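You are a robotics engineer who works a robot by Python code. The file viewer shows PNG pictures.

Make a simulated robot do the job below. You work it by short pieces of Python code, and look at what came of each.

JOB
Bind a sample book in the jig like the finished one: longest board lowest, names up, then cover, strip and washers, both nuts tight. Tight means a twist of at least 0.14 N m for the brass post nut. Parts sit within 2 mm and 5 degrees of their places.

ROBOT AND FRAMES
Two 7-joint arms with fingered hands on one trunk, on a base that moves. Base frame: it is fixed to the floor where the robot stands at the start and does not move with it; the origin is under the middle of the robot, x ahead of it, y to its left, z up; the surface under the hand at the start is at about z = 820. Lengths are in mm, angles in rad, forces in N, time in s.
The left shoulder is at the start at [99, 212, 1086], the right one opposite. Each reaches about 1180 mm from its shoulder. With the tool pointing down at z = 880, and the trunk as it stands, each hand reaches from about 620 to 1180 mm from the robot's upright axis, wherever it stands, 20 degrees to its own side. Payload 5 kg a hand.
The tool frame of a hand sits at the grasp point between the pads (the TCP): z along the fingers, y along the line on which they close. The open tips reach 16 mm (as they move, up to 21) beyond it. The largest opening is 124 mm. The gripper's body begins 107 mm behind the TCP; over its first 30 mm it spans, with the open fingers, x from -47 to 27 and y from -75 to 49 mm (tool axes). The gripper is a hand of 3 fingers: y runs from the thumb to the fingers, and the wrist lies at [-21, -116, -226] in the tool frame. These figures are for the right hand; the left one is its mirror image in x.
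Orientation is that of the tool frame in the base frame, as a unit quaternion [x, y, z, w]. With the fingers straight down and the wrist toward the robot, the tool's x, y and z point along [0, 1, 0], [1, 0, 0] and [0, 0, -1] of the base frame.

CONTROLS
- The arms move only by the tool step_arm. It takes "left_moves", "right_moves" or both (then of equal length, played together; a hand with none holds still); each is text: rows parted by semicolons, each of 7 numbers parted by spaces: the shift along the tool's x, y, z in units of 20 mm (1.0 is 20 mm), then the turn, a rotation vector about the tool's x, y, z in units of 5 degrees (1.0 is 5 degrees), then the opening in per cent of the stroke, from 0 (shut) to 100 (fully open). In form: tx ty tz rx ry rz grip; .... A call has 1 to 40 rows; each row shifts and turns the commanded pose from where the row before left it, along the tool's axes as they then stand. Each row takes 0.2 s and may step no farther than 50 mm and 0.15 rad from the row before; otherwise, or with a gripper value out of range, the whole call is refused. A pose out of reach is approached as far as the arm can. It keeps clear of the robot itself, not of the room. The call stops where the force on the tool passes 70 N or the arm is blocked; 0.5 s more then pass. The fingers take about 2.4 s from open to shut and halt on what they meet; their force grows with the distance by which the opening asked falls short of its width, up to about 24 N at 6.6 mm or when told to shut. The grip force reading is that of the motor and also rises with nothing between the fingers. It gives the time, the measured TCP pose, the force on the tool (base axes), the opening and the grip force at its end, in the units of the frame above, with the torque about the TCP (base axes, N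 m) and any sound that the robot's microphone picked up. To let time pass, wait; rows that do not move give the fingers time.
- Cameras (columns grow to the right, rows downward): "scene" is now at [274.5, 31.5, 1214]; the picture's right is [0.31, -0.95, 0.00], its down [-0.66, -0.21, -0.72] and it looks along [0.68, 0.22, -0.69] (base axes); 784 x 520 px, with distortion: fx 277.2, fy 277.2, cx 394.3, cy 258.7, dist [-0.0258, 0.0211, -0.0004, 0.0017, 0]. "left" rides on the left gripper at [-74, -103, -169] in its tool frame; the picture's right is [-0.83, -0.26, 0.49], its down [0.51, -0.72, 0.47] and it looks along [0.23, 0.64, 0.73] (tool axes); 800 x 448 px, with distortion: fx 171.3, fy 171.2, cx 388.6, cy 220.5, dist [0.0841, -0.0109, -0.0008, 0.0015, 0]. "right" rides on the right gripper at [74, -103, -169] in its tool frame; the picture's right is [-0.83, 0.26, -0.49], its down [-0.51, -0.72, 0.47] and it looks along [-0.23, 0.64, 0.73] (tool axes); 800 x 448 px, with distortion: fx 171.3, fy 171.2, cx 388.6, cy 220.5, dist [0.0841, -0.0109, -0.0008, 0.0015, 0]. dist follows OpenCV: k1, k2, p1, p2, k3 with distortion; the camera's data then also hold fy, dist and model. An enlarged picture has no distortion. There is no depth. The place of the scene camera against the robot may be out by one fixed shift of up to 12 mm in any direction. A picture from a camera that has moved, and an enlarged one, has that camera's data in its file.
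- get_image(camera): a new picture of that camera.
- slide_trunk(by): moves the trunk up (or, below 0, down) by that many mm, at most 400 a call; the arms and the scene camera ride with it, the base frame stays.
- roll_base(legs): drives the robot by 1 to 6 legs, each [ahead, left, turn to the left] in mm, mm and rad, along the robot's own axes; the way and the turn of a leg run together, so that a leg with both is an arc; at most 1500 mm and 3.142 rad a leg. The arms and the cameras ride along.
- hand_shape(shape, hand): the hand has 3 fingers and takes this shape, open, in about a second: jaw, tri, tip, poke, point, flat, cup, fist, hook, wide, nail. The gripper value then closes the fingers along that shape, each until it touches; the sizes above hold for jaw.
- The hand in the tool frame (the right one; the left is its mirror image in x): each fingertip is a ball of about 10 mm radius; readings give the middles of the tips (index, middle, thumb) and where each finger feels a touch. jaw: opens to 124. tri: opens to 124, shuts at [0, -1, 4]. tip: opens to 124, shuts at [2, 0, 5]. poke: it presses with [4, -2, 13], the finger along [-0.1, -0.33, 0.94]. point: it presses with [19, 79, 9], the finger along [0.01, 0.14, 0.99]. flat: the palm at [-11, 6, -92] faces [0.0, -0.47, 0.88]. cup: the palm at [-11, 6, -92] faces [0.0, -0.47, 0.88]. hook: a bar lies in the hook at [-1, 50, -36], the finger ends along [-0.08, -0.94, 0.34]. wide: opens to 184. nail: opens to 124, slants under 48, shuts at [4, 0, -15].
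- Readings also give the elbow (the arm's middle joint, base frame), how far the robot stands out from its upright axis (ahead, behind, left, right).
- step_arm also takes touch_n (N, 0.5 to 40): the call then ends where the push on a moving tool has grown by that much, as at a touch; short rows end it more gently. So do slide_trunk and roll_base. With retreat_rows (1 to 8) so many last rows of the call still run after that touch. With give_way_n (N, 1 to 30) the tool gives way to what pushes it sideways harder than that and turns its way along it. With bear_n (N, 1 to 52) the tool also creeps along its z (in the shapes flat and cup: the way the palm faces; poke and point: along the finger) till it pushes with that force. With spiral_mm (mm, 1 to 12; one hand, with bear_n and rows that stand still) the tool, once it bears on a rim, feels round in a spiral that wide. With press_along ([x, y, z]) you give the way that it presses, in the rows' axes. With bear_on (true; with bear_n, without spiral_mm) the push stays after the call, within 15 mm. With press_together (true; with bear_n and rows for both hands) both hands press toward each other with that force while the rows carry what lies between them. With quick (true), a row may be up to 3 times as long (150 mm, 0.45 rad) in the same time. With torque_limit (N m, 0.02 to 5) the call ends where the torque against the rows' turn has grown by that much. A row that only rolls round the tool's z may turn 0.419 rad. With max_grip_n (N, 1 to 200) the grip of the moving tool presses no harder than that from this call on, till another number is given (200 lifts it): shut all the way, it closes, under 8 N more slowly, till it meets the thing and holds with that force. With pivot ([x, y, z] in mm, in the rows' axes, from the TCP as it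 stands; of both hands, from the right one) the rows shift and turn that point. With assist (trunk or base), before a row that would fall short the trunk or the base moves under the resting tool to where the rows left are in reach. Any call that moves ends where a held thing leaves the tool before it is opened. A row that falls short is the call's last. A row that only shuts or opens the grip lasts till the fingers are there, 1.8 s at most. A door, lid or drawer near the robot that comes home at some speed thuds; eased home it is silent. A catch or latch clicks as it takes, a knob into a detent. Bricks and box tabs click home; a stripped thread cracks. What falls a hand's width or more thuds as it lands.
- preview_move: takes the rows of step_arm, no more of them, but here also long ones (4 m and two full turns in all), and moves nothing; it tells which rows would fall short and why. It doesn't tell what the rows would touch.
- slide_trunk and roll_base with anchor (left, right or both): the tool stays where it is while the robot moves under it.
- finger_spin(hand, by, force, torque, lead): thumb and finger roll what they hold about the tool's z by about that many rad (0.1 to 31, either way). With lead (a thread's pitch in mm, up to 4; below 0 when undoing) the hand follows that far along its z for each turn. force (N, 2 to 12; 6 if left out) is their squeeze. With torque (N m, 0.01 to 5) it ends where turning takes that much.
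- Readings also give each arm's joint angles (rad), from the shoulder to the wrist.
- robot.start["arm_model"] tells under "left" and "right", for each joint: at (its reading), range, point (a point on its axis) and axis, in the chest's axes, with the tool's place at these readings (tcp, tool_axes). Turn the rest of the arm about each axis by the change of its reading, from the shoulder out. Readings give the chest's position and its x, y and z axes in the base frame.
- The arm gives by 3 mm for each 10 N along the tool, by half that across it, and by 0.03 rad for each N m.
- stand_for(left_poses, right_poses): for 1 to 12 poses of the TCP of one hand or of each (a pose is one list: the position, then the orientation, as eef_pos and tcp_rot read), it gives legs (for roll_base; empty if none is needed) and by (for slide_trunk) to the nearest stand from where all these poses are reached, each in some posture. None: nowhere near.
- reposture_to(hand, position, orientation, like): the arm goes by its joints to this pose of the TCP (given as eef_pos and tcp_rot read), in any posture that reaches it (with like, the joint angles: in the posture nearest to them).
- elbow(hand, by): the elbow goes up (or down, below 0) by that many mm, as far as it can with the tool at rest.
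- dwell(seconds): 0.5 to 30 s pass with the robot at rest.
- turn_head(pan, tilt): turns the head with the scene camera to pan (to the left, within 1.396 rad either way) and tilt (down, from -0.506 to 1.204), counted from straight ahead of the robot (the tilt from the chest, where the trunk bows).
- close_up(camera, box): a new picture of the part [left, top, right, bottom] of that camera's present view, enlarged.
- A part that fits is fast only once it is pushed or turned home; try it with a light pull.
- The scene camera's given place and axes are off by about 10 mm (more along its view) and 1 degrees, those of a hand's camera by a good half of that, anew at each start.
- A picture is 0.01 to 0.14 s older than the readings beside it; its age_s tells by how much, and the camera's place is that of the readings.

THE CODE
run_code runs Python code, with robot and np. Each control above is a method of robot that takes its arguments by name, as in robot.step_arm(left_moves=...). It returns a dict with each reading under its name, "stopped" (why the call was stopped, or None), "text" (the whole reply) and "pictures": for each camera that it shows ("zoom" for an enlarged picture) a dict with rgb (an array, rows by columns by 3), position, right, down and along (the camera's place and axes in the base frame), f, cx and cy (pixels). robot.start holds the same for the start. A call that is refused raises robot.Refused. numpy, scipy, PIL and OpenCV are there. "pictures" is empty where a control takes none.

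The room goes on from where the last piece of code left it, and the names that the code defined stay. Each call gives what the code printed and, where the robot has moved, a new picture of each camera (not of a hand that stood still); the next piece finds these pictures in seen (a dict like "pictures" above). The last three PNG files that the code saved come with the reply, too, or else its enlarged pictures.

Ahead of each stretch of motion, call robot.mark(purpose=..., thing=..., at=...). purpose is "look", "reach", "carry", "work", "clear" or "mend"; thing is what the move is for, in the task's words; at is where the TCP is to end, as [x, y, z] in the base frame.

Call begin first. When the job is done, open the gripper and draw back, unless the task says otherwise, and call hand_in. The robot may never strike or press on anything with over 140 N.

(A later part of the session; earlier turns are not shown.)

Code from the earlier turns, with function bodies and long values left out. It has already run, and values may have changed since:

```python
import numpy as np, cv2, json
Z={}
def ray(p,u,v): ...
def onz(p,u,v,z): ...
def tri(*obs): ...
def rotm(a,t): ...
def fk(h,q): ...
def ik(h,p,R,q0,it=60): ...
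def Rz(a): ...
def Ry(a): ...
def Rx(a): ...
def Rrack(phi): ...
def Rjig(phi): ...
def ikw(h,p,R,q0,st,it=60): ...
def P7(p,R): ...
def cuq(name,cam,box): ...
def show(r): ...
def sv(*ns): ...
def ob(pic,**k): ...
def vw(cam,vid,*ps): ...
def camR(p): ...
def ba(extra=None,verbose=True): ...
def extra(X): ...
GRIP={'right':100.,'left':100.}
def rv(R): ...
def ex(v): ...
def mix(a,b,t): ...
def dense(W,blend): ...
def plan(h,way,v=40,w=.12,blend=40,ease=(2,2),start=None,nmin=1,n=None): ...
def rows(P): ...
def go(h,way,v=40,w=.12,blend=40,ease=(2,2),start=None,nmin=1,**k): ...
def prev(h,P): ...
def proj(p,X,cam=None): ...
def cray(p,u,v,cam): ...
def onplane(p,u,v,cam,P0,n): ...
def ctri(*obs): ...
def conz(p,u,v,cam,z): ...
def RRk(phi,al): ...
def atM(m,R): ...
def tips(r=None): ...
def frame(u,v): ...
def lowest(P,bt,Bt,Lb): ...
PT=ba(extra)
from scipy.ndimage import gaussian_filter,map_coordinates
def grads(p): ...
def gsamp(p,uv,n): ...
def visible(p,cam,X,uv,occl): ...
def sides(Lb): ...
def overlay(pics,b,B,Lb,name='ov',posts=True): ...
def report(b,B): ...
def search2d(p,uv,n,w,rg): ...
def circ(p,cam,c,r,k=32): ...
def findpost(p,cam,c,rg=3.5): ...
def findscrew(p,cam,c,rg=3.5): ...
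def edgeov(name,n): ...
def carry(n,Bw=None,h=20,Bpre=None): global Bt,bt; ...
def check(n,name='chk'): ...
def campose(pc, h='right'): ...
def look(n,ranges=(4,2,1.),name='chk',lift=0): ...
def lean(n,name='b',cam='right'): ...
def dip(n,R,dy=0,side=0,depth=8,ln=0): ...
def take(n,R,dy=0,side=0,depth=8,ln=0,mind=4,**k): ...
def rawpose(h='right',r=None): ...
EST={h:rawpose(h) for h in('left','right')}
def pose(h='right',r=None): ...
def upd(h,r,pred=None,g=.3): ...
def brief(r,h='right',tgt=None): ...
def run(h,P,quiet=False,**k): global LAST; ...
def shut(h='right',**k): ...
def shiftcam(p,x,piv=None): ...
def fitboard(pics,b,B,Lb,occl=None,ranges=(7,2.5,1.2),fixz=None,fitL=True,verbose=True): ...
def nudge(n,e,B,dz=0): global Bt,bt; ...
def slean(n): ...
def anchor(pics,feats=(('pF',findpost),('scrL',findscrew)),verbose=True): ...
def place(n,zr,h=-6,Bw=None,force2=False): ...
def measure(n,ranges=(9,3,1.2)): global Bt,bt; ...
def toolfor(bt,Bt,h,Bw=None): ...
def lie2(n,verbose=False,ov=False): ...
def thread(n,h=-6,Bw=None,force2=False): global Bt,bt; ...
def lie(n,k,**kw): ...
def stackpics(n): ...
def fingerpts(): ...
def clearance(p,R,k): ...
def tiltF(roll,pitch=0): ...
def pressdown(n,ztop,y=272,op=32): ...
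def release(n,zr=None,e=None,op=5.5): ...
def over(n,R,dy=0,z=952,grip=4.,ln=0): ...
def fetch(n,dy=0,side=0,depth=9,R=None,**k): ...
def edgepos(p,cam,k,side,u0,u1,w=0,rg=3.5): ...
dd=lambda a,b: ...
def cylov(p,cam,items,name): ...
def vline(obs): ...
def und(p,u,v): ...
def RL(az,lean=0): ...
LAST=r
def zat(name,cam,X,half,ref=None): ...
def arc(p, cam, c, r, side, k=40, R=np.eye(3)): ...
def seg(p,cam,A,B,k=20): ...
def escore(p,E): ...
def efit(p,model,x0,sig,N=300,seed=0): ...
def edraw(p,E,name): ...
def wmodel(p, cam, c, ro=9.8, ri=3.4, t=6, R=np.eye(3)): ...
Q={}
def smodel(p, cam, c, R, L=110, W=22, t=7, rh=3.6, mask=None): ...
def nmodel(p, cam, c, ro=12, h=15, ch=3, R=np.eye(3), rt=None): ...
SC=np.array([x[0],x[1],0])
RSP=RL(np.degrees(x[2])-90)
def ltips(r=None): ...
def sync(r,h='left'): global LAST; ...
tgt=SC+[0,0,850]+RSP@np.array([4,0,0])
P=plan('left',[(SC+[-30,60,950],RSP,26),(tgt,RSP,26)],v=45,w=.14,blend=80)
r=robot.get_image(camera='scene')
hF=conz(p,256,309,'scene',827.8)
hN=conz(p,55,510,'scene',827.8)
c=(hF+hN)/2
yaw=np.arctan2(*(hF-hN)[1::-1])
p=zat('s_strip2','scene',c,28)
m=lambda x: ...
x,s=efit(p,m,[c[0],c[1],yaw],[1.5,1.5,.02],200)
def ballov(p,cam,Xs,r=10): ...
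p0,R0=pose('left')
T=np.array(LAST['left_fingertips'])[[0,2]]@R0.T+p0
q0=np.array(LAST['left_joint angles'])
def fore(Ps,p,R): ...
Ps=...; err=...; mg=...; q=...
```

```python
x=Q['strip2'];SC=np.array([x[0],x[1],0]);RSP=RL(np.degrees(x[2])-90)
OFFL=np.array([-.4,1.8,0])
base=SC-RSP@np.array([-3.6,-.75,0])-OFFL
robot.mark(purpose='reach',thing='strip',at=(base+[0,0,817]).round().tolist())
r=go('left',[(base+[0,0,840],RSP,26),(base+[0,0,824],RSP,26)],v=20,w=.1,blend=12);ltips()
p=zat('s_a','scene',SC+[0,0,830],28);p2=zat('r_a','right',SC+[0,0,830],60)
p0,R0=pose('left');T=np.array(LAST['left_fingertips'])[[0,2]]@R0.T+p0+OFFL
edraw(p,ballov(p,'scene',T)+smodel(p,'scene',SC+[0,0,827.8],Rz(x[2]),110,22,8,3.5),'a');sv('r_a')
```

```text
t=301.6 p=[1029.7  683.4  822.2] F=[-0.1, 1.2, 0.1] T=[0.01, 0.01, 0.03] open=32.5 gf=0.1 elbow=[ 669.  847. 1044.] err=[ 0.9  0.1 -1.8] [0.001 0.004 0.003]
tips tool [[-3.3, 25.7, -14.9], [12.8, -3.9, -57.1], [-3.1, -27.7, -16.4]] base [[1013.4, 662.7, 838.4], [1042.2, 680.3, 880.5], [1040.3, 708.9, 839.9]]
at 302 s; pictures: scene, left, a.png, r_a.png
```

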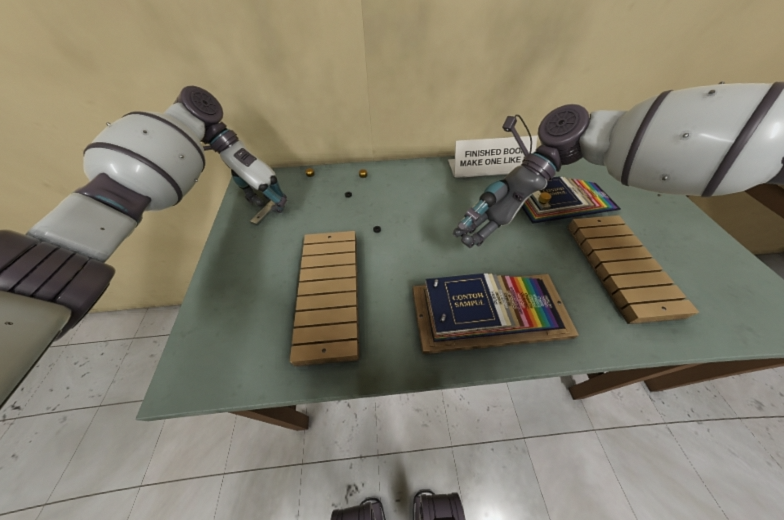

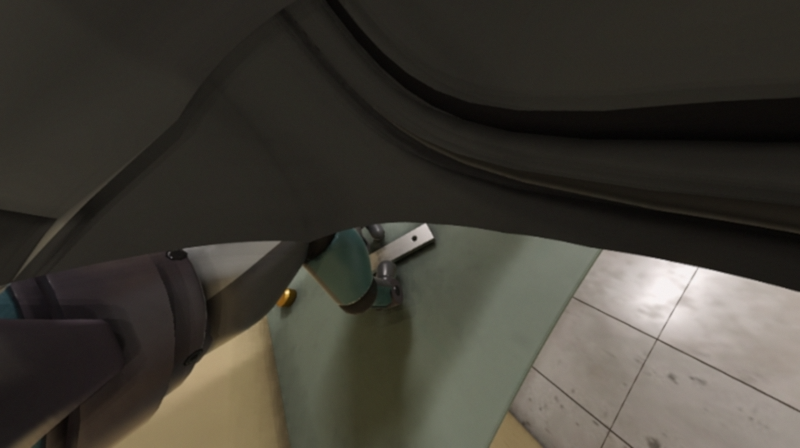

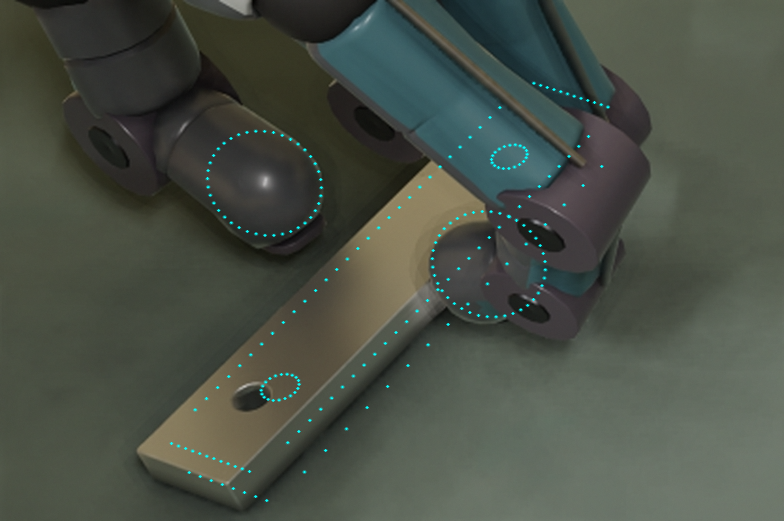

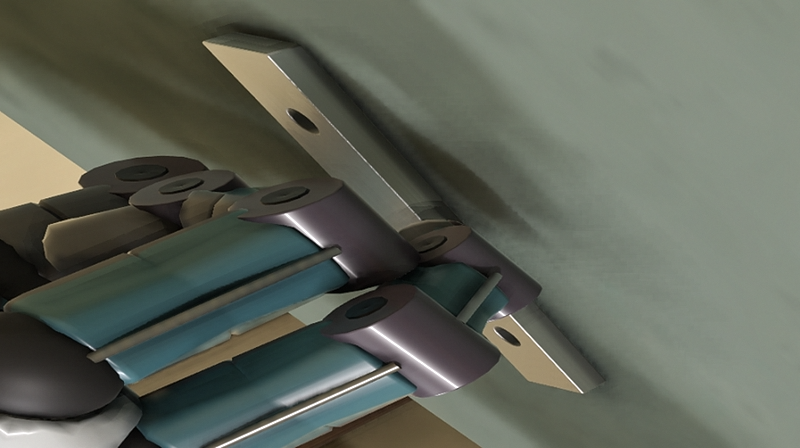

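```python
print(LAST['text'])
p=Z['s_a']
def m(x):
    c=np.array([x[0],x[1],827.8]);R=Rz(x[2]);T=lambda a,b,z=0:c+R@np.array([a,b,z])
    return [seg(p,'scene',T(-55,11),T(20,11),30),seg(p,'scene',T(-55,-11),T(-5,-11),20),seg(p,'scene',T(-55,-11),T(-55,11),14),arc(p,'scene',T(-35,0),3.5,'all',20)]
x,s=efit(p,m,[SC[0]-3,SC[1]+4,Q['strip2'][2]],[4,4,.06],600);print(x.round(3),s,x-Q['strip2']);Q['strip3']=x;edraw(p,m(x),'a')
zat('l_a','left',SC+[0,0,830],60);sv('l_a')
zat('s_b','scene',SC+[0,0,830],28);print(np.abs(Z['s_b']['rgb'].astype(int)-Z['s_a']['rgb']).mean());sv('s_b')
```

```text
time: 301.6
left_eef_pos: [1029.7, 683.4, 822.2]
left_tcp_rot: [0.966, -0.258, -0.002, 0.0]
left_force: [-0.1, 1.2, 0.1]
left_ft_torque: [0.01, 0.01, 0.03]
left_opening: 32.5
left_grasp_force: 0.1
left_shape: nail
left_fingertips: [[-3.3, 25.7, -14.9], [12.8, -3.9, -57.1], [-3.1, -27.7, -16.4]]
left_joint angles: [1.541, 0.534, -0.862, 0.939, 1.602, -1.791, -1.768]
left_elbow: [668.6, 846.8, 1044.1]
right_eef_pos: [793.6, 225.8, 934.2]
right_tcp_rot: [0.697, 0.2, -0.19, -0.662]
right_force: [-0.4, -0.2, 0.2]
right_ft_torque: [0.0, -0.01, 0.01]
right_opening: 8.6
right_grasp_force: 0.0
right_shape: jaw
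right_fingertips: [[9.3, 12.4, 4.0], [-14.5, 12.6, 5.0], [0.2, -14.1, 2.8]]
right_joint angles: [1.965, 1.072, -1.815, 1.717, 2.393, -1.297, 1.388]
right_elbow: [538.6, -199.8, 1200.8]
left joints allow a turn about the tool's z of: [1.396, -3.316]
trunk travel left (down, up): [-427.0, 136.0]
robot x, y, heading: [211.5, 418.1, -0.008]
stands out: [949.0, 261.0, 524.0, 701.0]
chest position: [267.2, 417.0, 1242.9]
chest axes: [[0.8855, -0.0062, -0.4646], [0.007, 1.0, 0.0], [0.4646, -0.0033, 0.8855]]
head pan, tilt: [-0.098, 0.949]
[1023.277  692.407   -0.528] 0.25799810894544994 [-2.387  4.838 -0.004]
0.7997685638554846
at 302 s; pictures: a.png, l_a.png, s_b.png
```

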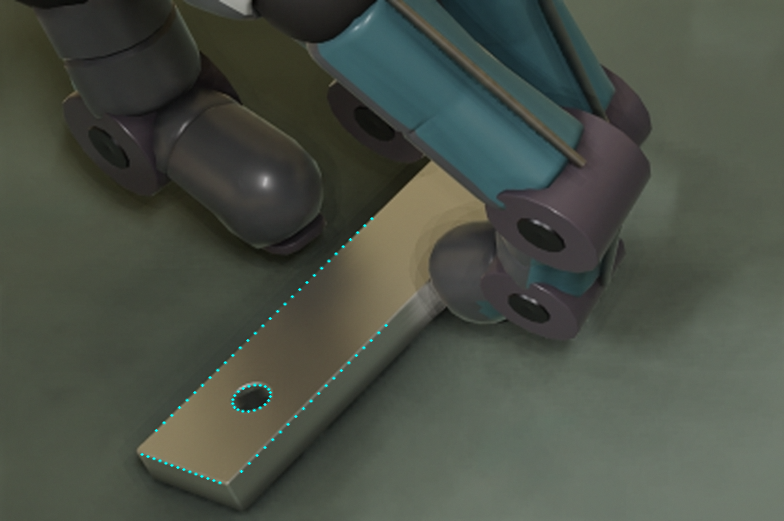

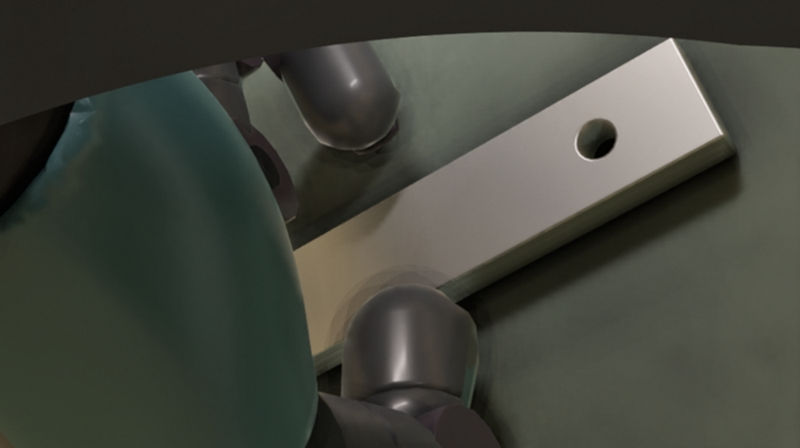

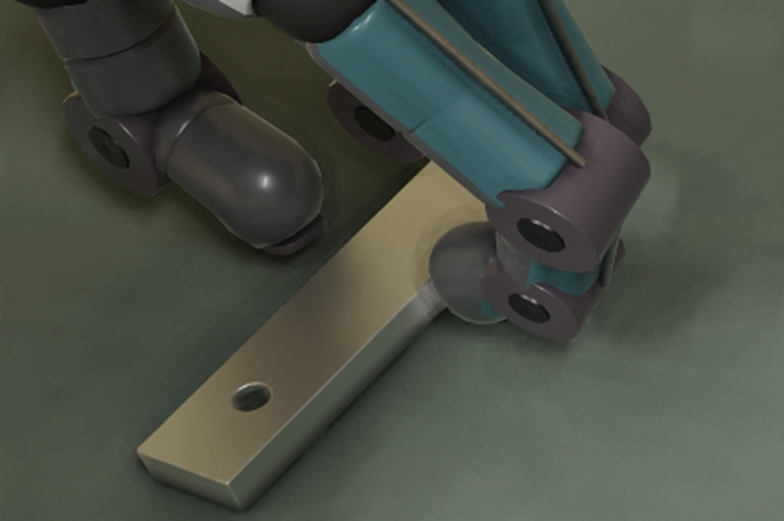

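```python
x=Q['strip3'];SC=np.array([x[0],x[1],0]);RSP=RL(np.degrees(x[2])-90)
base=SC-RSP@np.array([-3.4,-1,0])-OFFL
robot.mark(purpose='reach',thing='strip',at=(base+[0,0,816]).round().tolist())
r=go('left',[(base+[0,0,823],RSP,26),(base+[0,0,812],RSP,26)],v=3,w=.1,blend=2,ease=(0,1),touch_n=2.5);ltips()
p=zat('s_a','scene',SC+[0,0,830],28);zat('l_a','left',SC+[0,0,830],60)
p0,R0=pose('left');T=np.array(LAST['left_fingertips'])[[0,2]]@R0.T+p0+OFFL
edraw(p,ballov(p,'scene',T)+m(x),'a');sv('l_a')
```

```text
t=303.3 p=[1025.9  688.6  815.2] F=[0.1, 0.4, 1.4] T=[0.01, 0.0, 0.04] open=32.8 gf=0.0 elbow=[ 668.  849. 1041.] err=[-0.2  0.6  3.2] [ 0.003  0.005 -0.004]
   left_touch: [[-9.3, 20.0, -5.2], -, -]
   stopped in row 6 (left hand): the force on the tool changed by as much as was asked; the commanded pose now lies on the row's line, as far along as the tool got
tips tool [[-3.3, 25.7, -14.9], [12.8, -3.9, -57.1], [-3.1, -27.7, -16.4]] base [[1010.1, 668.1, 830.1], [1039.2, 685.3, 872.2], [1037.4, 714.0, 831.6]]
at 303 s; pictures: scene, left, a.png, l_a.png
```

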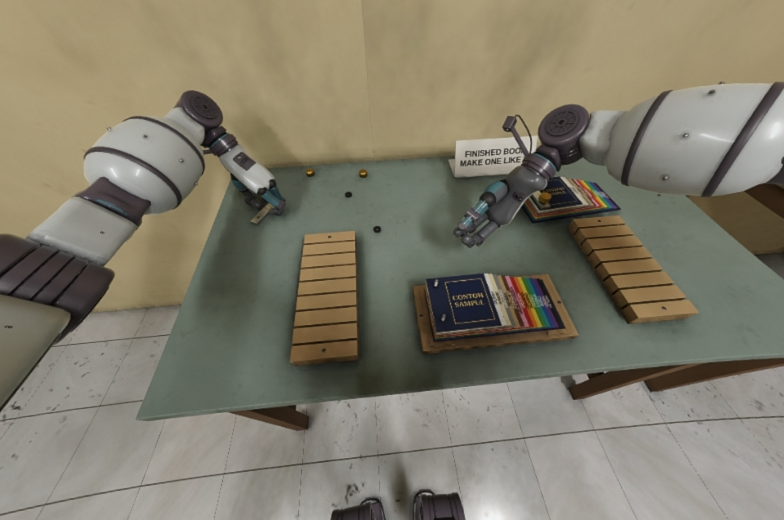

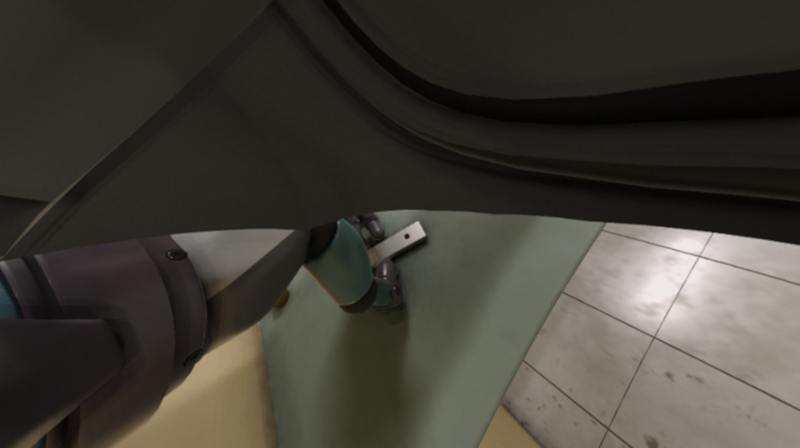

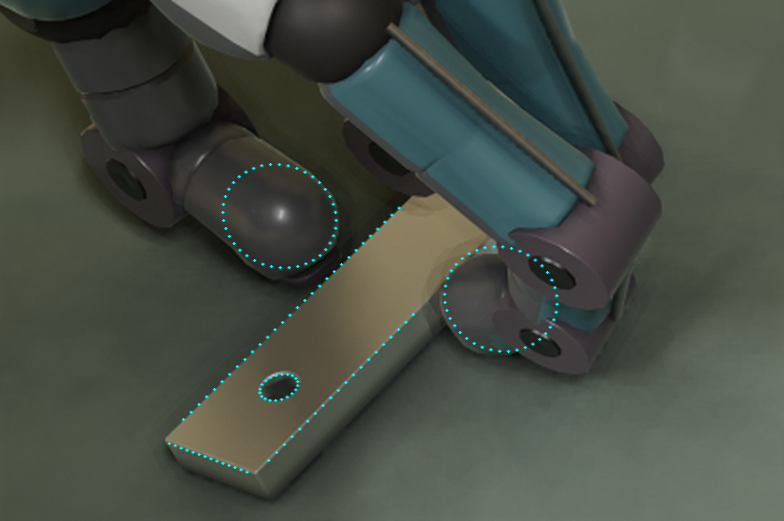

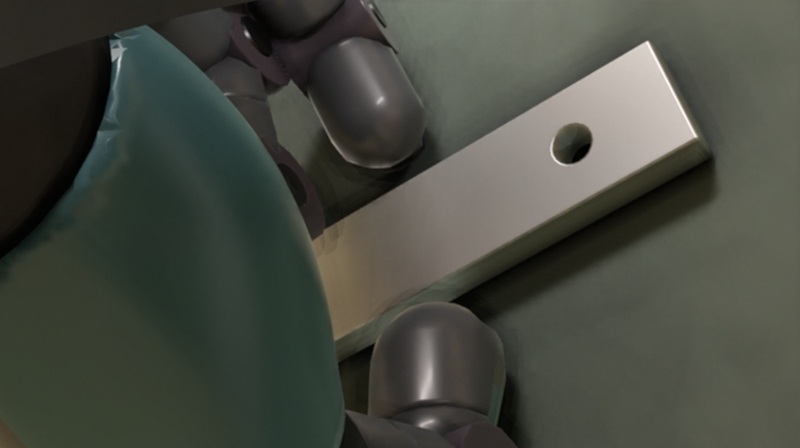

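```python
robot.mark(purpose='reach',thing='strip',at=(base+[0,0,815]).round().tolist())
r=shut('left',max_grip_n=5,bear_n=3);ltips()
if 15<r['left_opening']<26:
    p0,R0=pose('left');robot.mark(purpose='carry',thing='strip',at=[665,303,925])
    r=go('left',[(p0+[0,0,32],R0,0)],v=8,ease=(1,0));ltips()
zat('s_a','scene',SC+[0,0,850],30);zat('l_a','left',SC+[0,0,860],70);zat('r_a','right',SC+[0,0,850],65);sv('s_a','l_a','r_a')
```

```text
t=305.4 p=[1025.6  688.2  815.1] F=[-0.4, 1.0, 3.8] T=[0.01, -0.01, -0.01] open=15.3 gf=4.3 elbow=[ 664.  849. 1041.] err=[-0.3 -0.4 -0.1] [-0.001 -0.002  0.002]
   left_touch: [[-6.3, 8.0, -10.0], -, [-2.7, -12.9, -13.1]]
tips tool [[-5.0, 16.4, -15.5], [13.4, -3.6, -68.0], [-3.4, -21.4, -16.9]] base [[1013.0, 676.5, 830.6], [1039.2, 684.3, 883.0], [1033.5, 708.3, 832.0]]
t=306.7 p=[1025.1  687.7  844.4] F=[-0.5, 1.0, -0.1] T=[-0.02, -0.02, 0.01] open=13.4 gf=5.2 elbow=[ 667.  851. 1050.] err=[-0.5 -0.5 -2.7] [-0.     0.    -0.002]
   left_touch: [[-0.7, 7.9, -6.9], -, [1.6, -13.3, -5.6]]
tips tool [[-5.6, 14.6, -13.5], [13.7, -4.9, -68.9], [-3.2, -20.4, -15.5]] base [[1013.3, 678.3, 859.8], [1040.0, 685.1, 915.1], [1033.1, 707.2, 861.8]]
at 307 s; pictures: scene, left, s_a.png, l_a.png, r_a.png
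```

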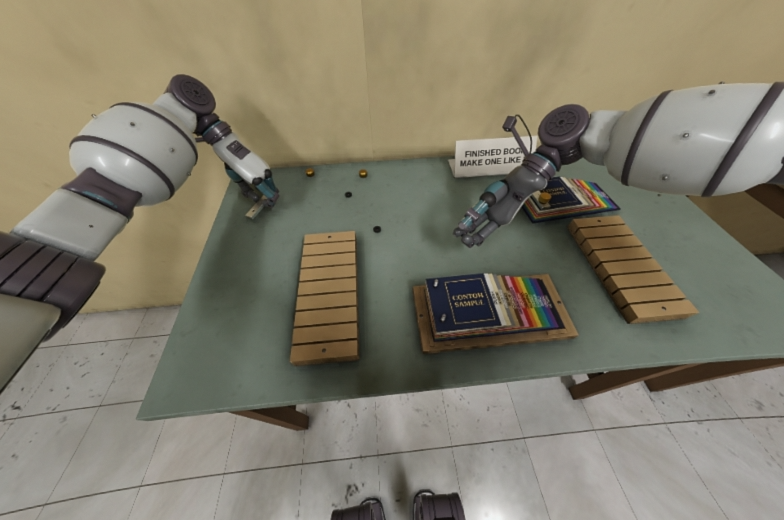

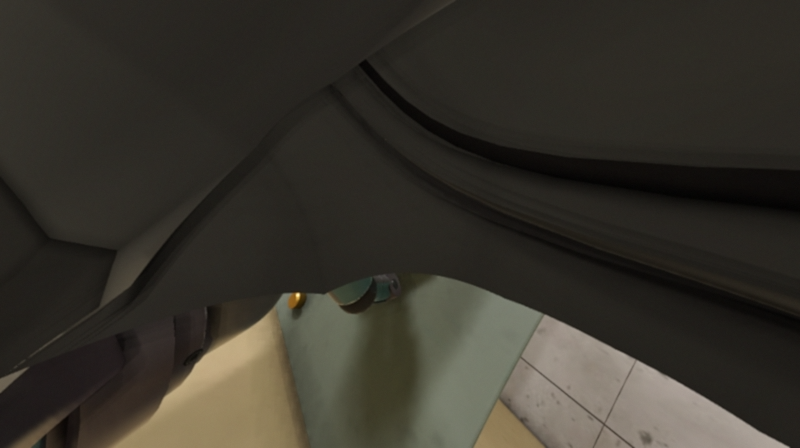

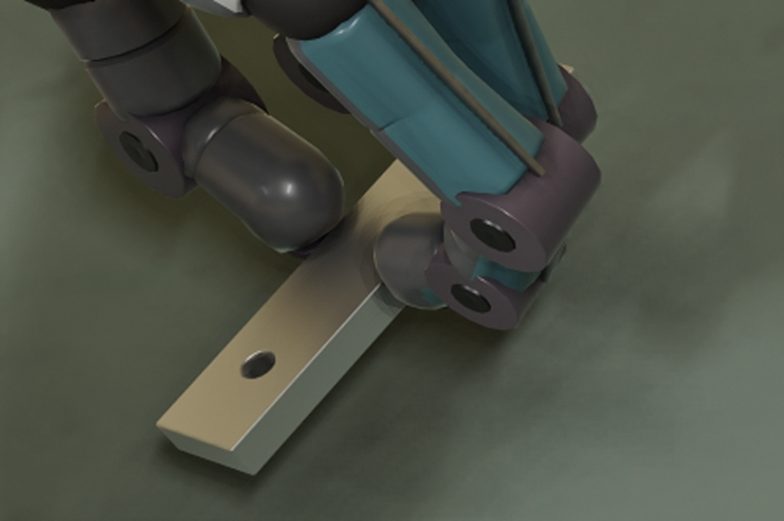

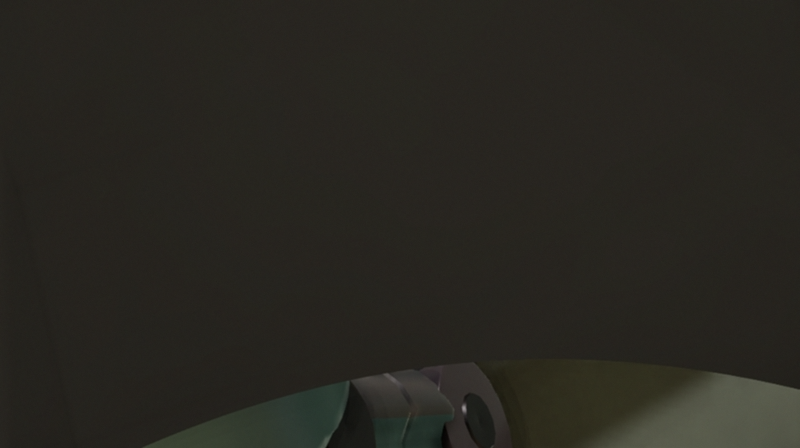

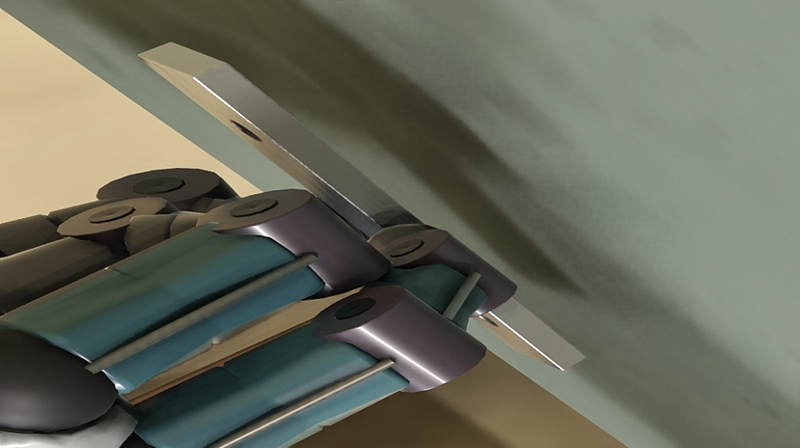

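```python
def spt(x,a,b,z=0): return x[:3]+ex(x[3:6])@Rz(yaw0)@np.array([a,b,z])
yaw0=Q['strip3'][2]
# anchor the right camera on the earlier strip picture
x2=Q['strip2'];pr=Z['r_strip2']
known=[((193,36),(55,11,0)),((257,47),(55,-11,0)),((288,38),(55,-11,-8)),((292,114),(35,0,0)),((498,332),(-35,0,0)),((574,390),(-55,-11,0)),((520,379),(-55,11,0))]
Xk=np.array([np.array([x2[0],x2[1],827.8])+Rz(x2[2])@np.array(k[1]) for k in known]);uk=np.array([k[0] for k in known])
from scipy.optimize import least_squares
o=least_squares(lambda d:np.r_[(proj(shiftcam(pr,d),Xk,'right')-uk).ravel(),d[:3]/1.,d[3:]/4],np.zeros(6));print(o.x.round(2),o.fun.round(1));DR=o.x
pr=shiftcam(Z['r_a'],DR);ps=Z['s_a'];print(Z['r_a']['position'],Z['r_strip2']['position'])
obs=[(ps,'scene',(157,426),(-55,11,0)),(ps,'scene',(231,451),(-55,-11,0)),(ps,'scene',(255,475),(-55,-11,-8)),(ps,'scene',(258,365),(-35,0,0)),(ps,'scene',(180,451),(-55,11,-8)),
(pr,'right',(138,56),(55,11,0)),(pr,'right',(194,77),(55,-11,0)),(pr,'right',(227,63),(55,-11,-8)),(pr,'right',(246,130),(35,0,0)),(pr,'right',(563,371),(-55,-11,0)),(pr,'right',(585,358),(-55,-11,-8))]
o=least_squares(lambda x:np.concatenate([proj(p,spt(x,*X),cam)[0]-u for p,cam,u,X in obs]),np.r_[SC[:2],855,0,0,0]);print(o.x.round(3),o.fun.round(1))
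p0,R0=pose('left');Rs=ex(o.x[3:])@Rz(yaw0);print('tool pos',R0.T@(o.x[:3]-p0-OFFL),'tilt deg about long/cross/z',np.degrees(Rz(yaw0).T@o.x[3:]))
print([spt(o.x,a,b,-8).round(1) for a in(-55,55) for b in(-11,11)])
```

```text
[-0.03 -1.97  0.8   0.86 -4.71  0.56] [-2.9 -1.4 -1.6  0.2  3.  -1.4  0.9  1.3  0.2  0.8  0.9  1.2  0.2 -0.2 -0.  -2.   0.8  0.2 -1.2  0.1]
[ 940.7  126.4 1046.6] [ 940.7  126.7 1046.8]
[1025.699  696.032  853.499   -0.179   -0.036   -0.052] [-1.7 -1.  -0.1 -0.8  0.5  1.7  0.8 -0.5  0.3  0.4 -0.5 -1.2 -2.4 -0.   1.4 -0.2  1.8  1.6 -1.   0.4  1.4 -1. ]
tool pos [-2.601 -5.666 -7.193] tilt deg about long/cross/z [-7.813 -6.925 -2.987]
[array([974. , 715.1, 840.3]), array([986.1, 733.2, 837.4]), array([1065.8,  656. ,  853.9]), array([1077.9,  674.1,  851. ])]
at 307 s; pictures: none, as the robot has not moved
```

```python
WT={'w1':np.array([1058.2,471.25,824.8]),'w2':np.array([917.0,400.3,824.8])}
pk=[]
for k in WT:
    p=zat('r_'+k,'right',WT[k],22);mm=lambda x:wmodel(p,'right',np.array([x[0],x[1],824.8]),9.9,3.45,5)
    x,s=efit(p,mm,WT[k][:2],[4,4],200);pk.append((p,proj(p,[x[0],x[1],824.8],'right')[0],WT[k]));print(k,x-WT[k][:2],s)
o=least_squares(lambda d:np.r_[np.concatenate([(proj(shiftcam(p,d),X,'right')[0]-u)/2 for p,u,X in pk]),d[:3]/1.2,d[3:]/4],np.zeros(6));DR=o.x;print(DR.round(2),o.fun.round(1))
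pr=shiftcam(Z['r_a'],DR)
obs=[(pr if c=='right' else p_,c,u,X) for p_,c,u,X in obs]
o=least_squares(lambda x:np.concatenate([proj(p,spt(x,*X),cam)[0]-u for p,cam,u,X in obs]),np.r_[SC[:2],855,0,0,0]);print(o.x.round(3),o.fun.round(1))
print('tool pos',R0.T@(o.x[:3]-p0-OFFL),'tilt',np.degrees(Rz(yaw0).T@o.x[3:]))
p=zat('s_b','scene',o.x[:3]+[0,0,3],13);T=np.array(LAST['left_fingertips'])[[0,2]]@R0.T+p0+OFFL
edraw(p,ballov(p,'scene',T)+smodel(p,'scene',o.x[:3],ex(o.x[3:])@Rz(yaw0),110,22,8,3.5),'a');sv('s_b')
zat('r_b','right',o.x[:3],24);sv('r_b')
```

```text
w1 [-1.069 -3.775] 0.27914815544085003
w2 [-1.194 -3.165] 0.3106756709594943
[ 1.33  2.51 -0.66  2.68 -0.54  1.47] [ 0.3  0.4 -0.7 -0.6  1.1  2.1 -0.6  0.7 -0.1  0.4]
[1024.795  695.281  854.391   -0.191   -0.03    -0.063] [-1.5 -1.6 -1.5 -1.6 -0.4  1.1  0.9 -1.1  1.  -0.1 -1.2 -2.7 -2.8  0.2  1.6 -0.2  2.1  1.2  1.3  0.9  4.  -0.6]
tool pos [-3.004 -4.562 -8.084] tilt [-8.557 -7.018 -3.59 ]
at 307 s; pictures: a.png, s_b.png, r_b.png
```

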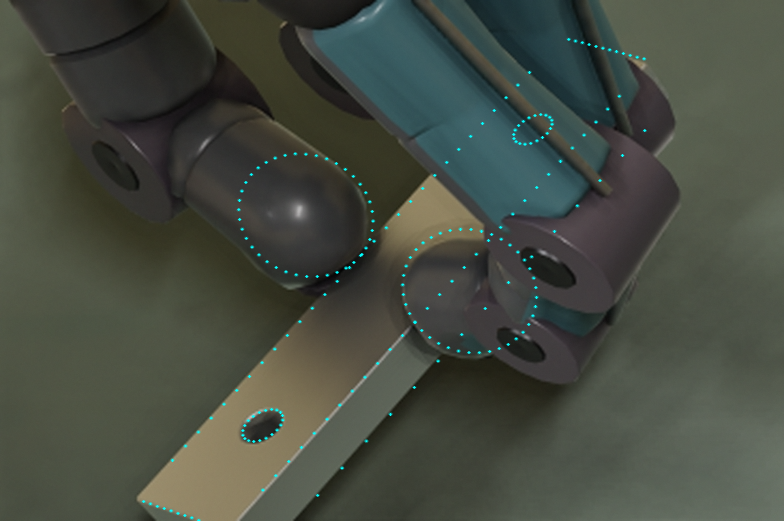

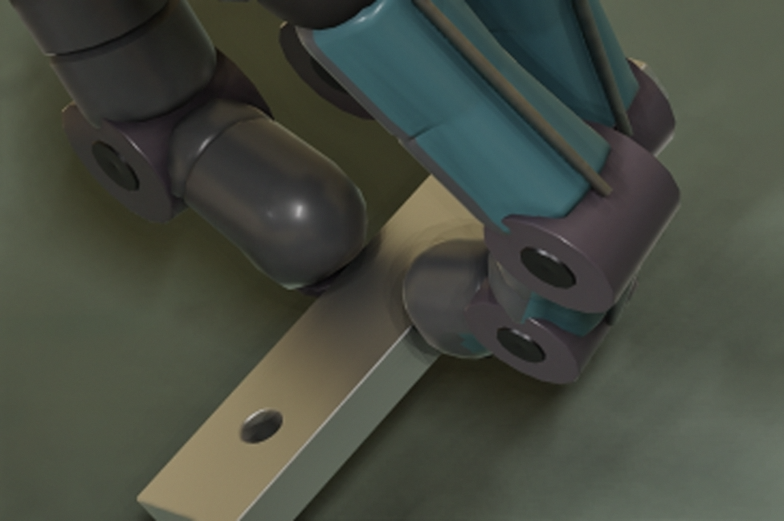

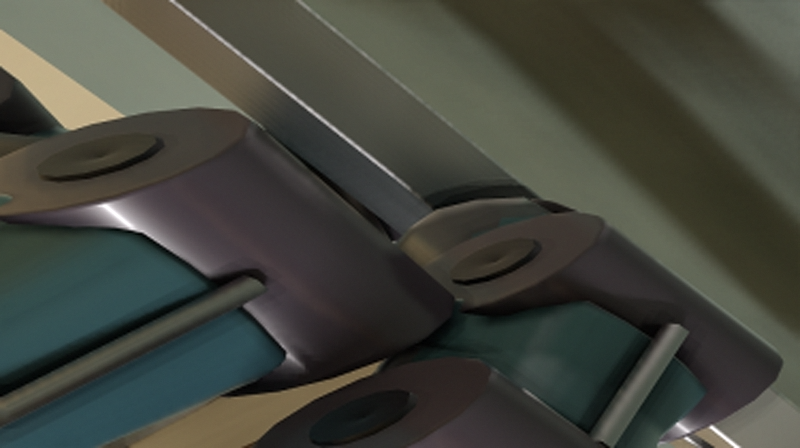

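```python
PN=np.array([627.55,303.55,910.9]);PF=np.array([697.35,302.3,910.9]);PC=(PN+PF)/2;yawJ=np.arctan2(*(PF-PN)[1::-1]);print(yawJ)
Rs=ex(o.x[3:])@Rz(yaw0);Rrel=R0.T@Rs;prel=np.array([-3.6,-3.6,-9.])
Rt=Rz(yawJ)@Rrel.T;pt=PC+[0,0,8+20]-Rt@prel-OFFL;print(pt,Rt.round(3))
Rm=ex(.7*rv(Rt@R0.T))@R0
P=plan('left',[(p0+[-15,-15,55],ex(.1*rv(Rt@R0.T))@R0,0),([770,420,960],Rm,0),(pt+[10,12,12],Rt,0),(pt,Rt,0)],v=30,w=.08,blend=[40,40,60,10],ease=(3,3));print(len(P));prev('left',P)
```

```text
-0.0179063953805534
[665.384 299.082 929.085] [[ 0.991  0.033 -0.128]
 [ 0.052 -0.988  0.147]
 [-0.122 -0.153 -0.981]]
24
every row is in reach
left fingertips at the last pose, as now bent (base frame): [[662.0, 281.0, 939.0], [687.0, 293.0, 994.0], [664.0, 316.0, 946.0]]
at 307 s; pictures: scene
```

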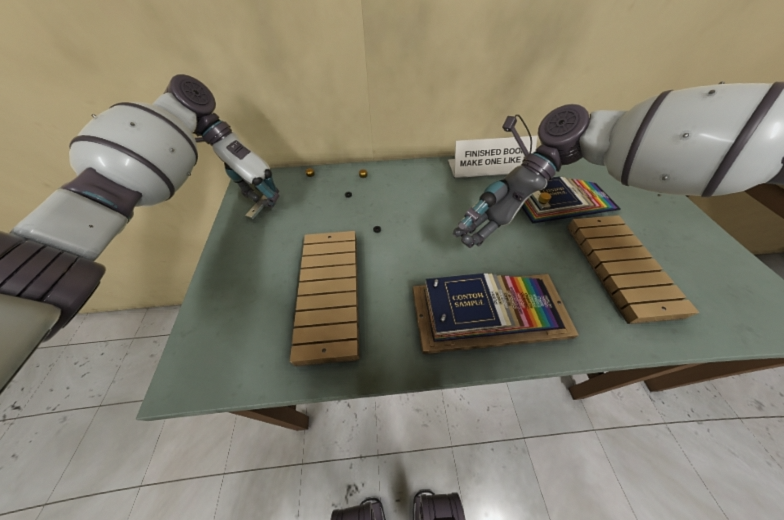

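```python
robot.mark(purpose='carry',thing='strip',at=(pt-[0,0,42]).round().tolist())
r=run('left',P);ltips()
zat('s_a','scene',PC+[0,0,15],55);zat('l_a','left',PC+[0,0,15],75);zat('r_a','right',PC+[0,0,15],65);sv('s_a','l_a','r_a')
```

```text
t=311.8 p=[666.3 296.9 927.8] F=[0.0, 0.9, -0.5] T=[0.0, -0.02, -0.02] open=13.4 gf=5.4 elbow=[652. 769. 960.] err=[ 0.9 -2.2 -1.3] [-0.003 -0.003 -0.003]
   left_touch: [[-0.2, 7.4, -5.7], -, [1.6, -13.5, -5.7]]
tips tool [[-5.6, 14.6, -13.5], [13.7, -4.9, -68.9], [-3.2, -20.4, -15.5]] base [[662.3, 281.7, 940.4], [687.8, 293.9, 995.4], [663.8, 316.1, 947.4]]
at 312 s; pictures: scene, left, s_a.png, l_a.png, r_a.png
```

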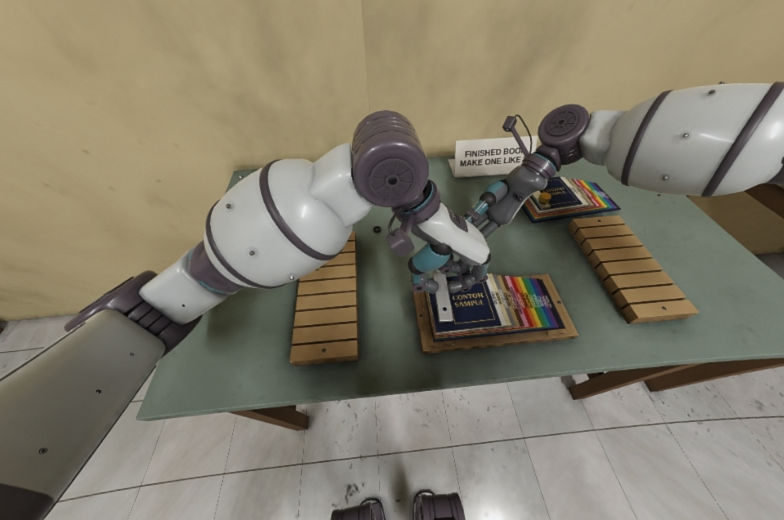

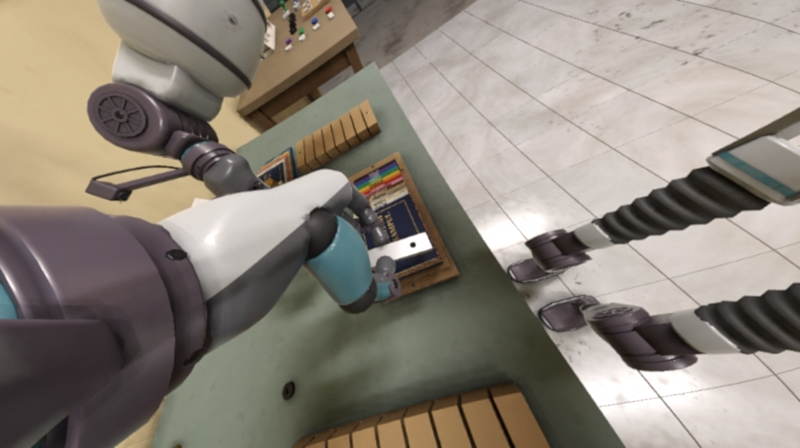

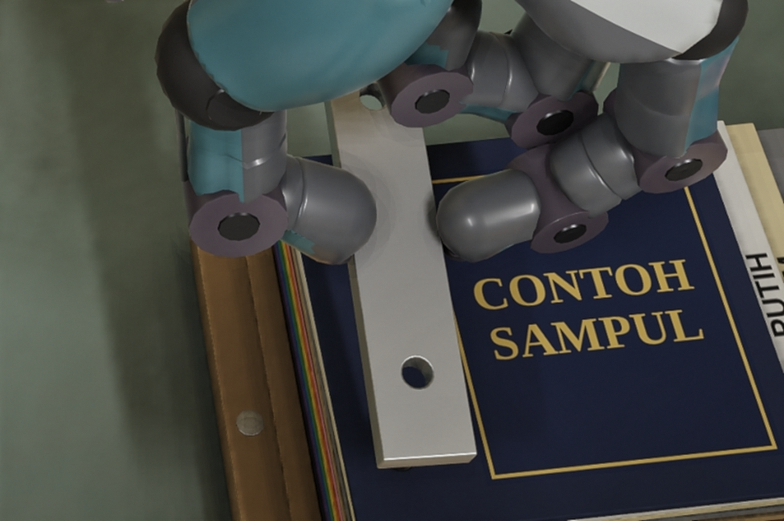

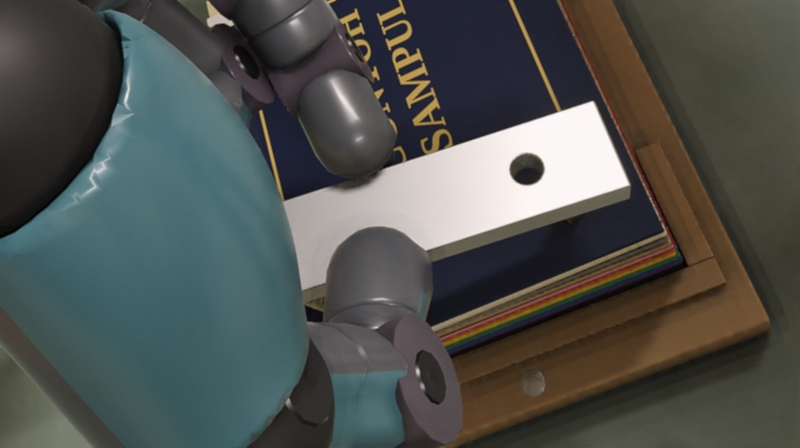

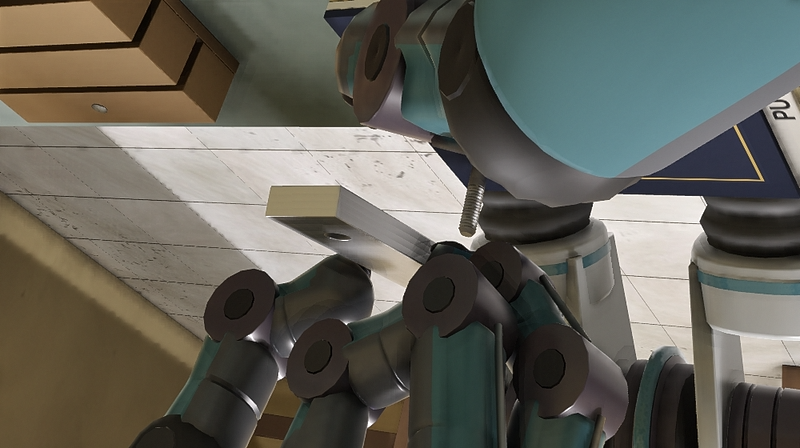

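```python
print(Z['s_posts']['position'],Z['s_a']['position'])
ZC=887.8
# gold frame of the cover from the free scene picture
p=Z['s_posts'];G0=[conz(p,*u,'scene',ZC) for u in((304,155),(513,135),(593,370),(364,394))];print(np.round(G0,1))
def rect(c,yaw,a,b,z): return [np.array([c[0],c[1],z])+Rz(yaw)@np.array([i*a,j*b,0]) for i,j in((1,1),(1,-1),(-1,-1),(-1,1))]
def ridge(p,uv,n,w):
    g=p['rgb'].astype(float)@[.5,.5,-.3];f=lambda q:map_coordinates(g,[q[:,1],q[:,0]],order=1)
    return f(uv)-.5*(f(uv+w*n)+f(uv-w*n))
def linefit(p,cam,A,B,rg=6,k=40):
    uv,n=seg(p,cam,A,B,k);g=p['rgb'].astype(float)@[.6,.4,-.5];S=np.arange(-rg,rg+.01,.25)
    V=map_coordinates(g,[(uv[:,None,1]+S*n[:,None,1]),(uv[:,None,0]+S*n[:,None,0])],order=1);V=V-np.median(V,1)[:,None];V=np.clip(V-.3*V.max(1)[:,None],0,None)
    d=(V*S).sum(1)/(V.sum(1)+1e-9);return uv+d[:,None]*n,V.max(1)
L=[]
for i in range(4):
    uv,w=linefit(p,'scene',G0[i],G0[(i+1)%4]);X=np.array([conz(p,*u,'scene',ZC) for u in uv])[:,:2];c=X.mean(0);d=np.linalg.svd(X-c)[2][0];L.append((c,d))
G=[]
for i in range(4):
    (c1,d1),(c2,d2)=L[i-1],L[i];t=np.linalg.solve(np.c_[d1,-d2],c2-c1);G.append(np.r_[c1+t[0]*d1,ZC])
G=np.array(G);print(G.round(2))
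SCR=conz(Z['s_p'],*findscrew(Z['s_p'],'scene',PT['scrL'])[0],'scene',839);print(SCR)
for nm,cam in(('s_a','scene'),('l_a','left'),('r_a','right')):
    p=Z[nm];E=[seg(p,cam,G[i],G[(i+1)%4],30) for i in range(4)]+[arc(p,cam,SCR,3.9,'all',16)]+[arc(p,cam,c,2.9,'all',12) for c in(PN,PF)]
    edraw(p,E,'o_'+nm)
```

```text
[ 437.3  407.6 1353.5] [ 437.5  407.1 1353.8]
[[705.  281.2 887.8]
 [704.3 209.1 887.8]
 [618.8 209.9 887.8]
 [619.4 281.8 887.8]]
[[704.88 281.15 887.8 ]
 [704.32 209.56 887.8 ]
 [619.07 210.2  887.8 ]
 [619.62 281.79 887.8 ]]
[662.2   332.054 839.   ]
at 312 s; pictures: o_s_a.png, o_l_a.png, o_r_a.png
```

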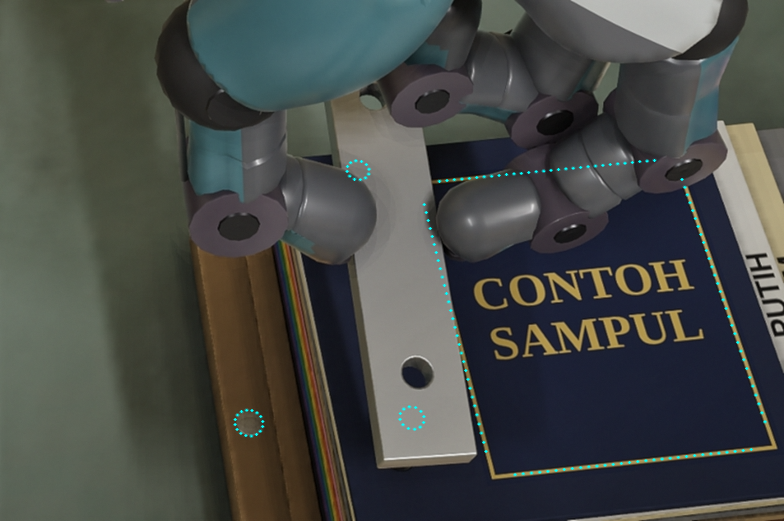

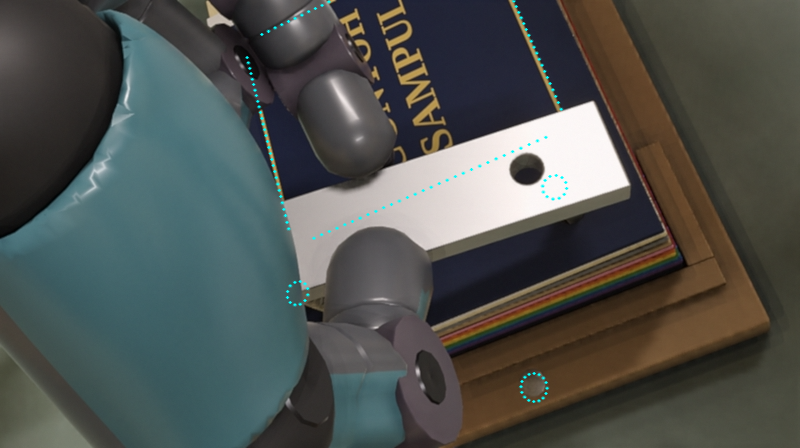

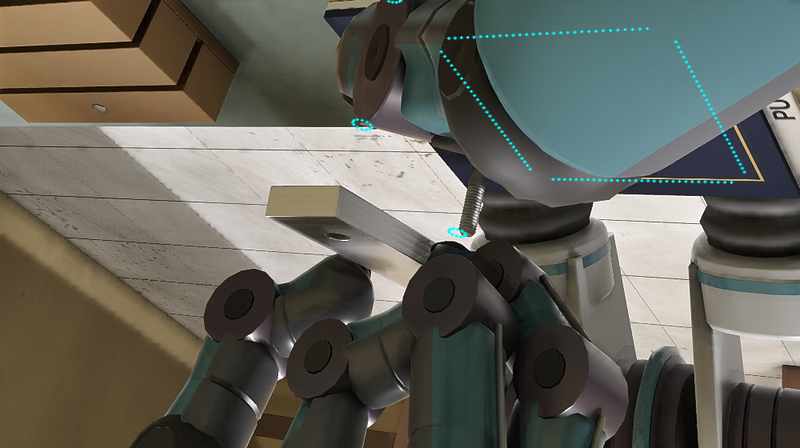

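```python
def esnap(p,uv,n,rg=4):
    S=np.arange(-rg,rg+.01,.25);g=gsamp(p,uv[:,None]+S[:,None]*n[:,None],np.repeat(n[:,None],len(S),1));j=g.argmax(1);return uv+S[j][:,None]*n,g.max(1),(j>0)&(j<len(S)-1)
def fix(p,ref): # same pose data as ref (static camera)
    return p
# --- right camera anchor (static camera): washers + post + gold corner
pr0=Z['r_a'];zat('r_p','right',PN-[0,0,5],14);u,d,g=findpost(Z['r_p'],'right',PN,5);print('post',u,d,g)
RA=[(Z['r_p'],u,PN,1.),(pr0,np.array([764.,180.3]),G[2],1.)]
for k in WT:
    p=zat('r_'+k,'right',WT[k],22);mm=lambda x:wmodel(p,'right',np.array([x[0],x[1],824.8]),9.9,3.45,5)
    x,s=efit(p,mm,WT[k][:2]+[-1,-3],[3,3],100);RA.append((p,proj(p,[x[0],x[1],824.8],'right')[0],WT[k],.3))
def anchor(cam,A,sp=1.5,sr=5):
    def f(d): return np.r_[np.concatenate([w*(proj(shiftcam(p,d),X,cam)[0]-u)*np.linalg.norm(X-p['position'])/p['f']/.15 for p,u,X,w in A]),d[:3]/sp,d[3:]/sr]
    o=least_squares(f,np.zeros(6));print(cam,'anchor',o.x.round(2),(o.fun[:-6]*.15).round(2));return o.x
DR=anchor('right',RA)
def anchor_plane(p,cam,rng,screw=True,extra=[]):
    obs=[]
    for i,(a,b) in rng:
        A,B=G[i],G[(i+1)%4];A,B=A+a*(B-A),A+b*(B-A);uv,w=linefit(p,cam,A,B,9,14);obs.append((A,B,uv[w>.5*np.median(w)]))
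    pts=list(extra)
    if screw: pts.append((findscrew(p,cam,SCR,3)[0],SCR))
    sc=np.linalg.norm(G[3]-p['position'])/p['f']
    def f(d):
        q=shiftcam(p,d);e=[]
        for A,B,uv in obs:
            a,b=proj(q,[A,B],cam);t=(b-a)/np.linalg.norm(b-a);e.append(((uv-a)@[-t[1],t[0]])*sc/.3)
        for u,X in pts: e.append((proj(q,X,cam)[0]-u)*sc/.15)
        return np.r_[np.concatenate(e),d[:3]/(1.5 if cam!='scene' else .4),d[3:]/(5 if cam!='scene' else .7)]
    o=least_squares(f,np.zeros(6),loss='soft_l1');print(cam,'anchor',o.x.round(2),'rms',np.sqrt((o.fun[:-6]**2).mean()).round(2));return o.x
zat('l_b','left',G.mean(0)+[-15,35,0],70)
DL=anchor_plane(Z['l_b'],'left',[(0,(.05,.2)),(1,(.65,.98)),(2,(.02,.8))]);DS=anchor_plane(Z['s_a'],'scene',[(0,(.02,.25)),(1,(.2,.98)),(2,(.02,.98)),(3,(.02,.3))])
p=shiftcam(Z['l_b'],DL);edraw(p,[seg(p,'left',G[i],G[(i+1)%4],30) for i in range(4)]+[arc(p,'left',SCR,3.9,'all',16),arc(p,'left',PN-[0,0,23],3.5,'all',16)],'a')
p=shiftcam(Z['r_p'],DR);edraw(p,[arc(p,'right',PN,1.8,'all',16),arc(p,'right',PN-[0,0,1.4],2.9,'all',16)],'b')
```

```text
post [416.52  271.174] [3.436 0.734] 0.8696735976446531
right anchor [-2.51  3.75  2.17 -5.94 -5.86 -5.05] [ 0.41 -0.23 -0.33  0.31 -0.02  0.12 -0.25 -0.34]
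left anchor [-0.74  2.89  5.76  2.92 -1.93 -4.45] rms 1.38
scene anchor [ 0.1  -0.08 -0.16  0.31 -0.07  0.12] rms 0.87
at 312 s; pictures: a.png, b.png
```

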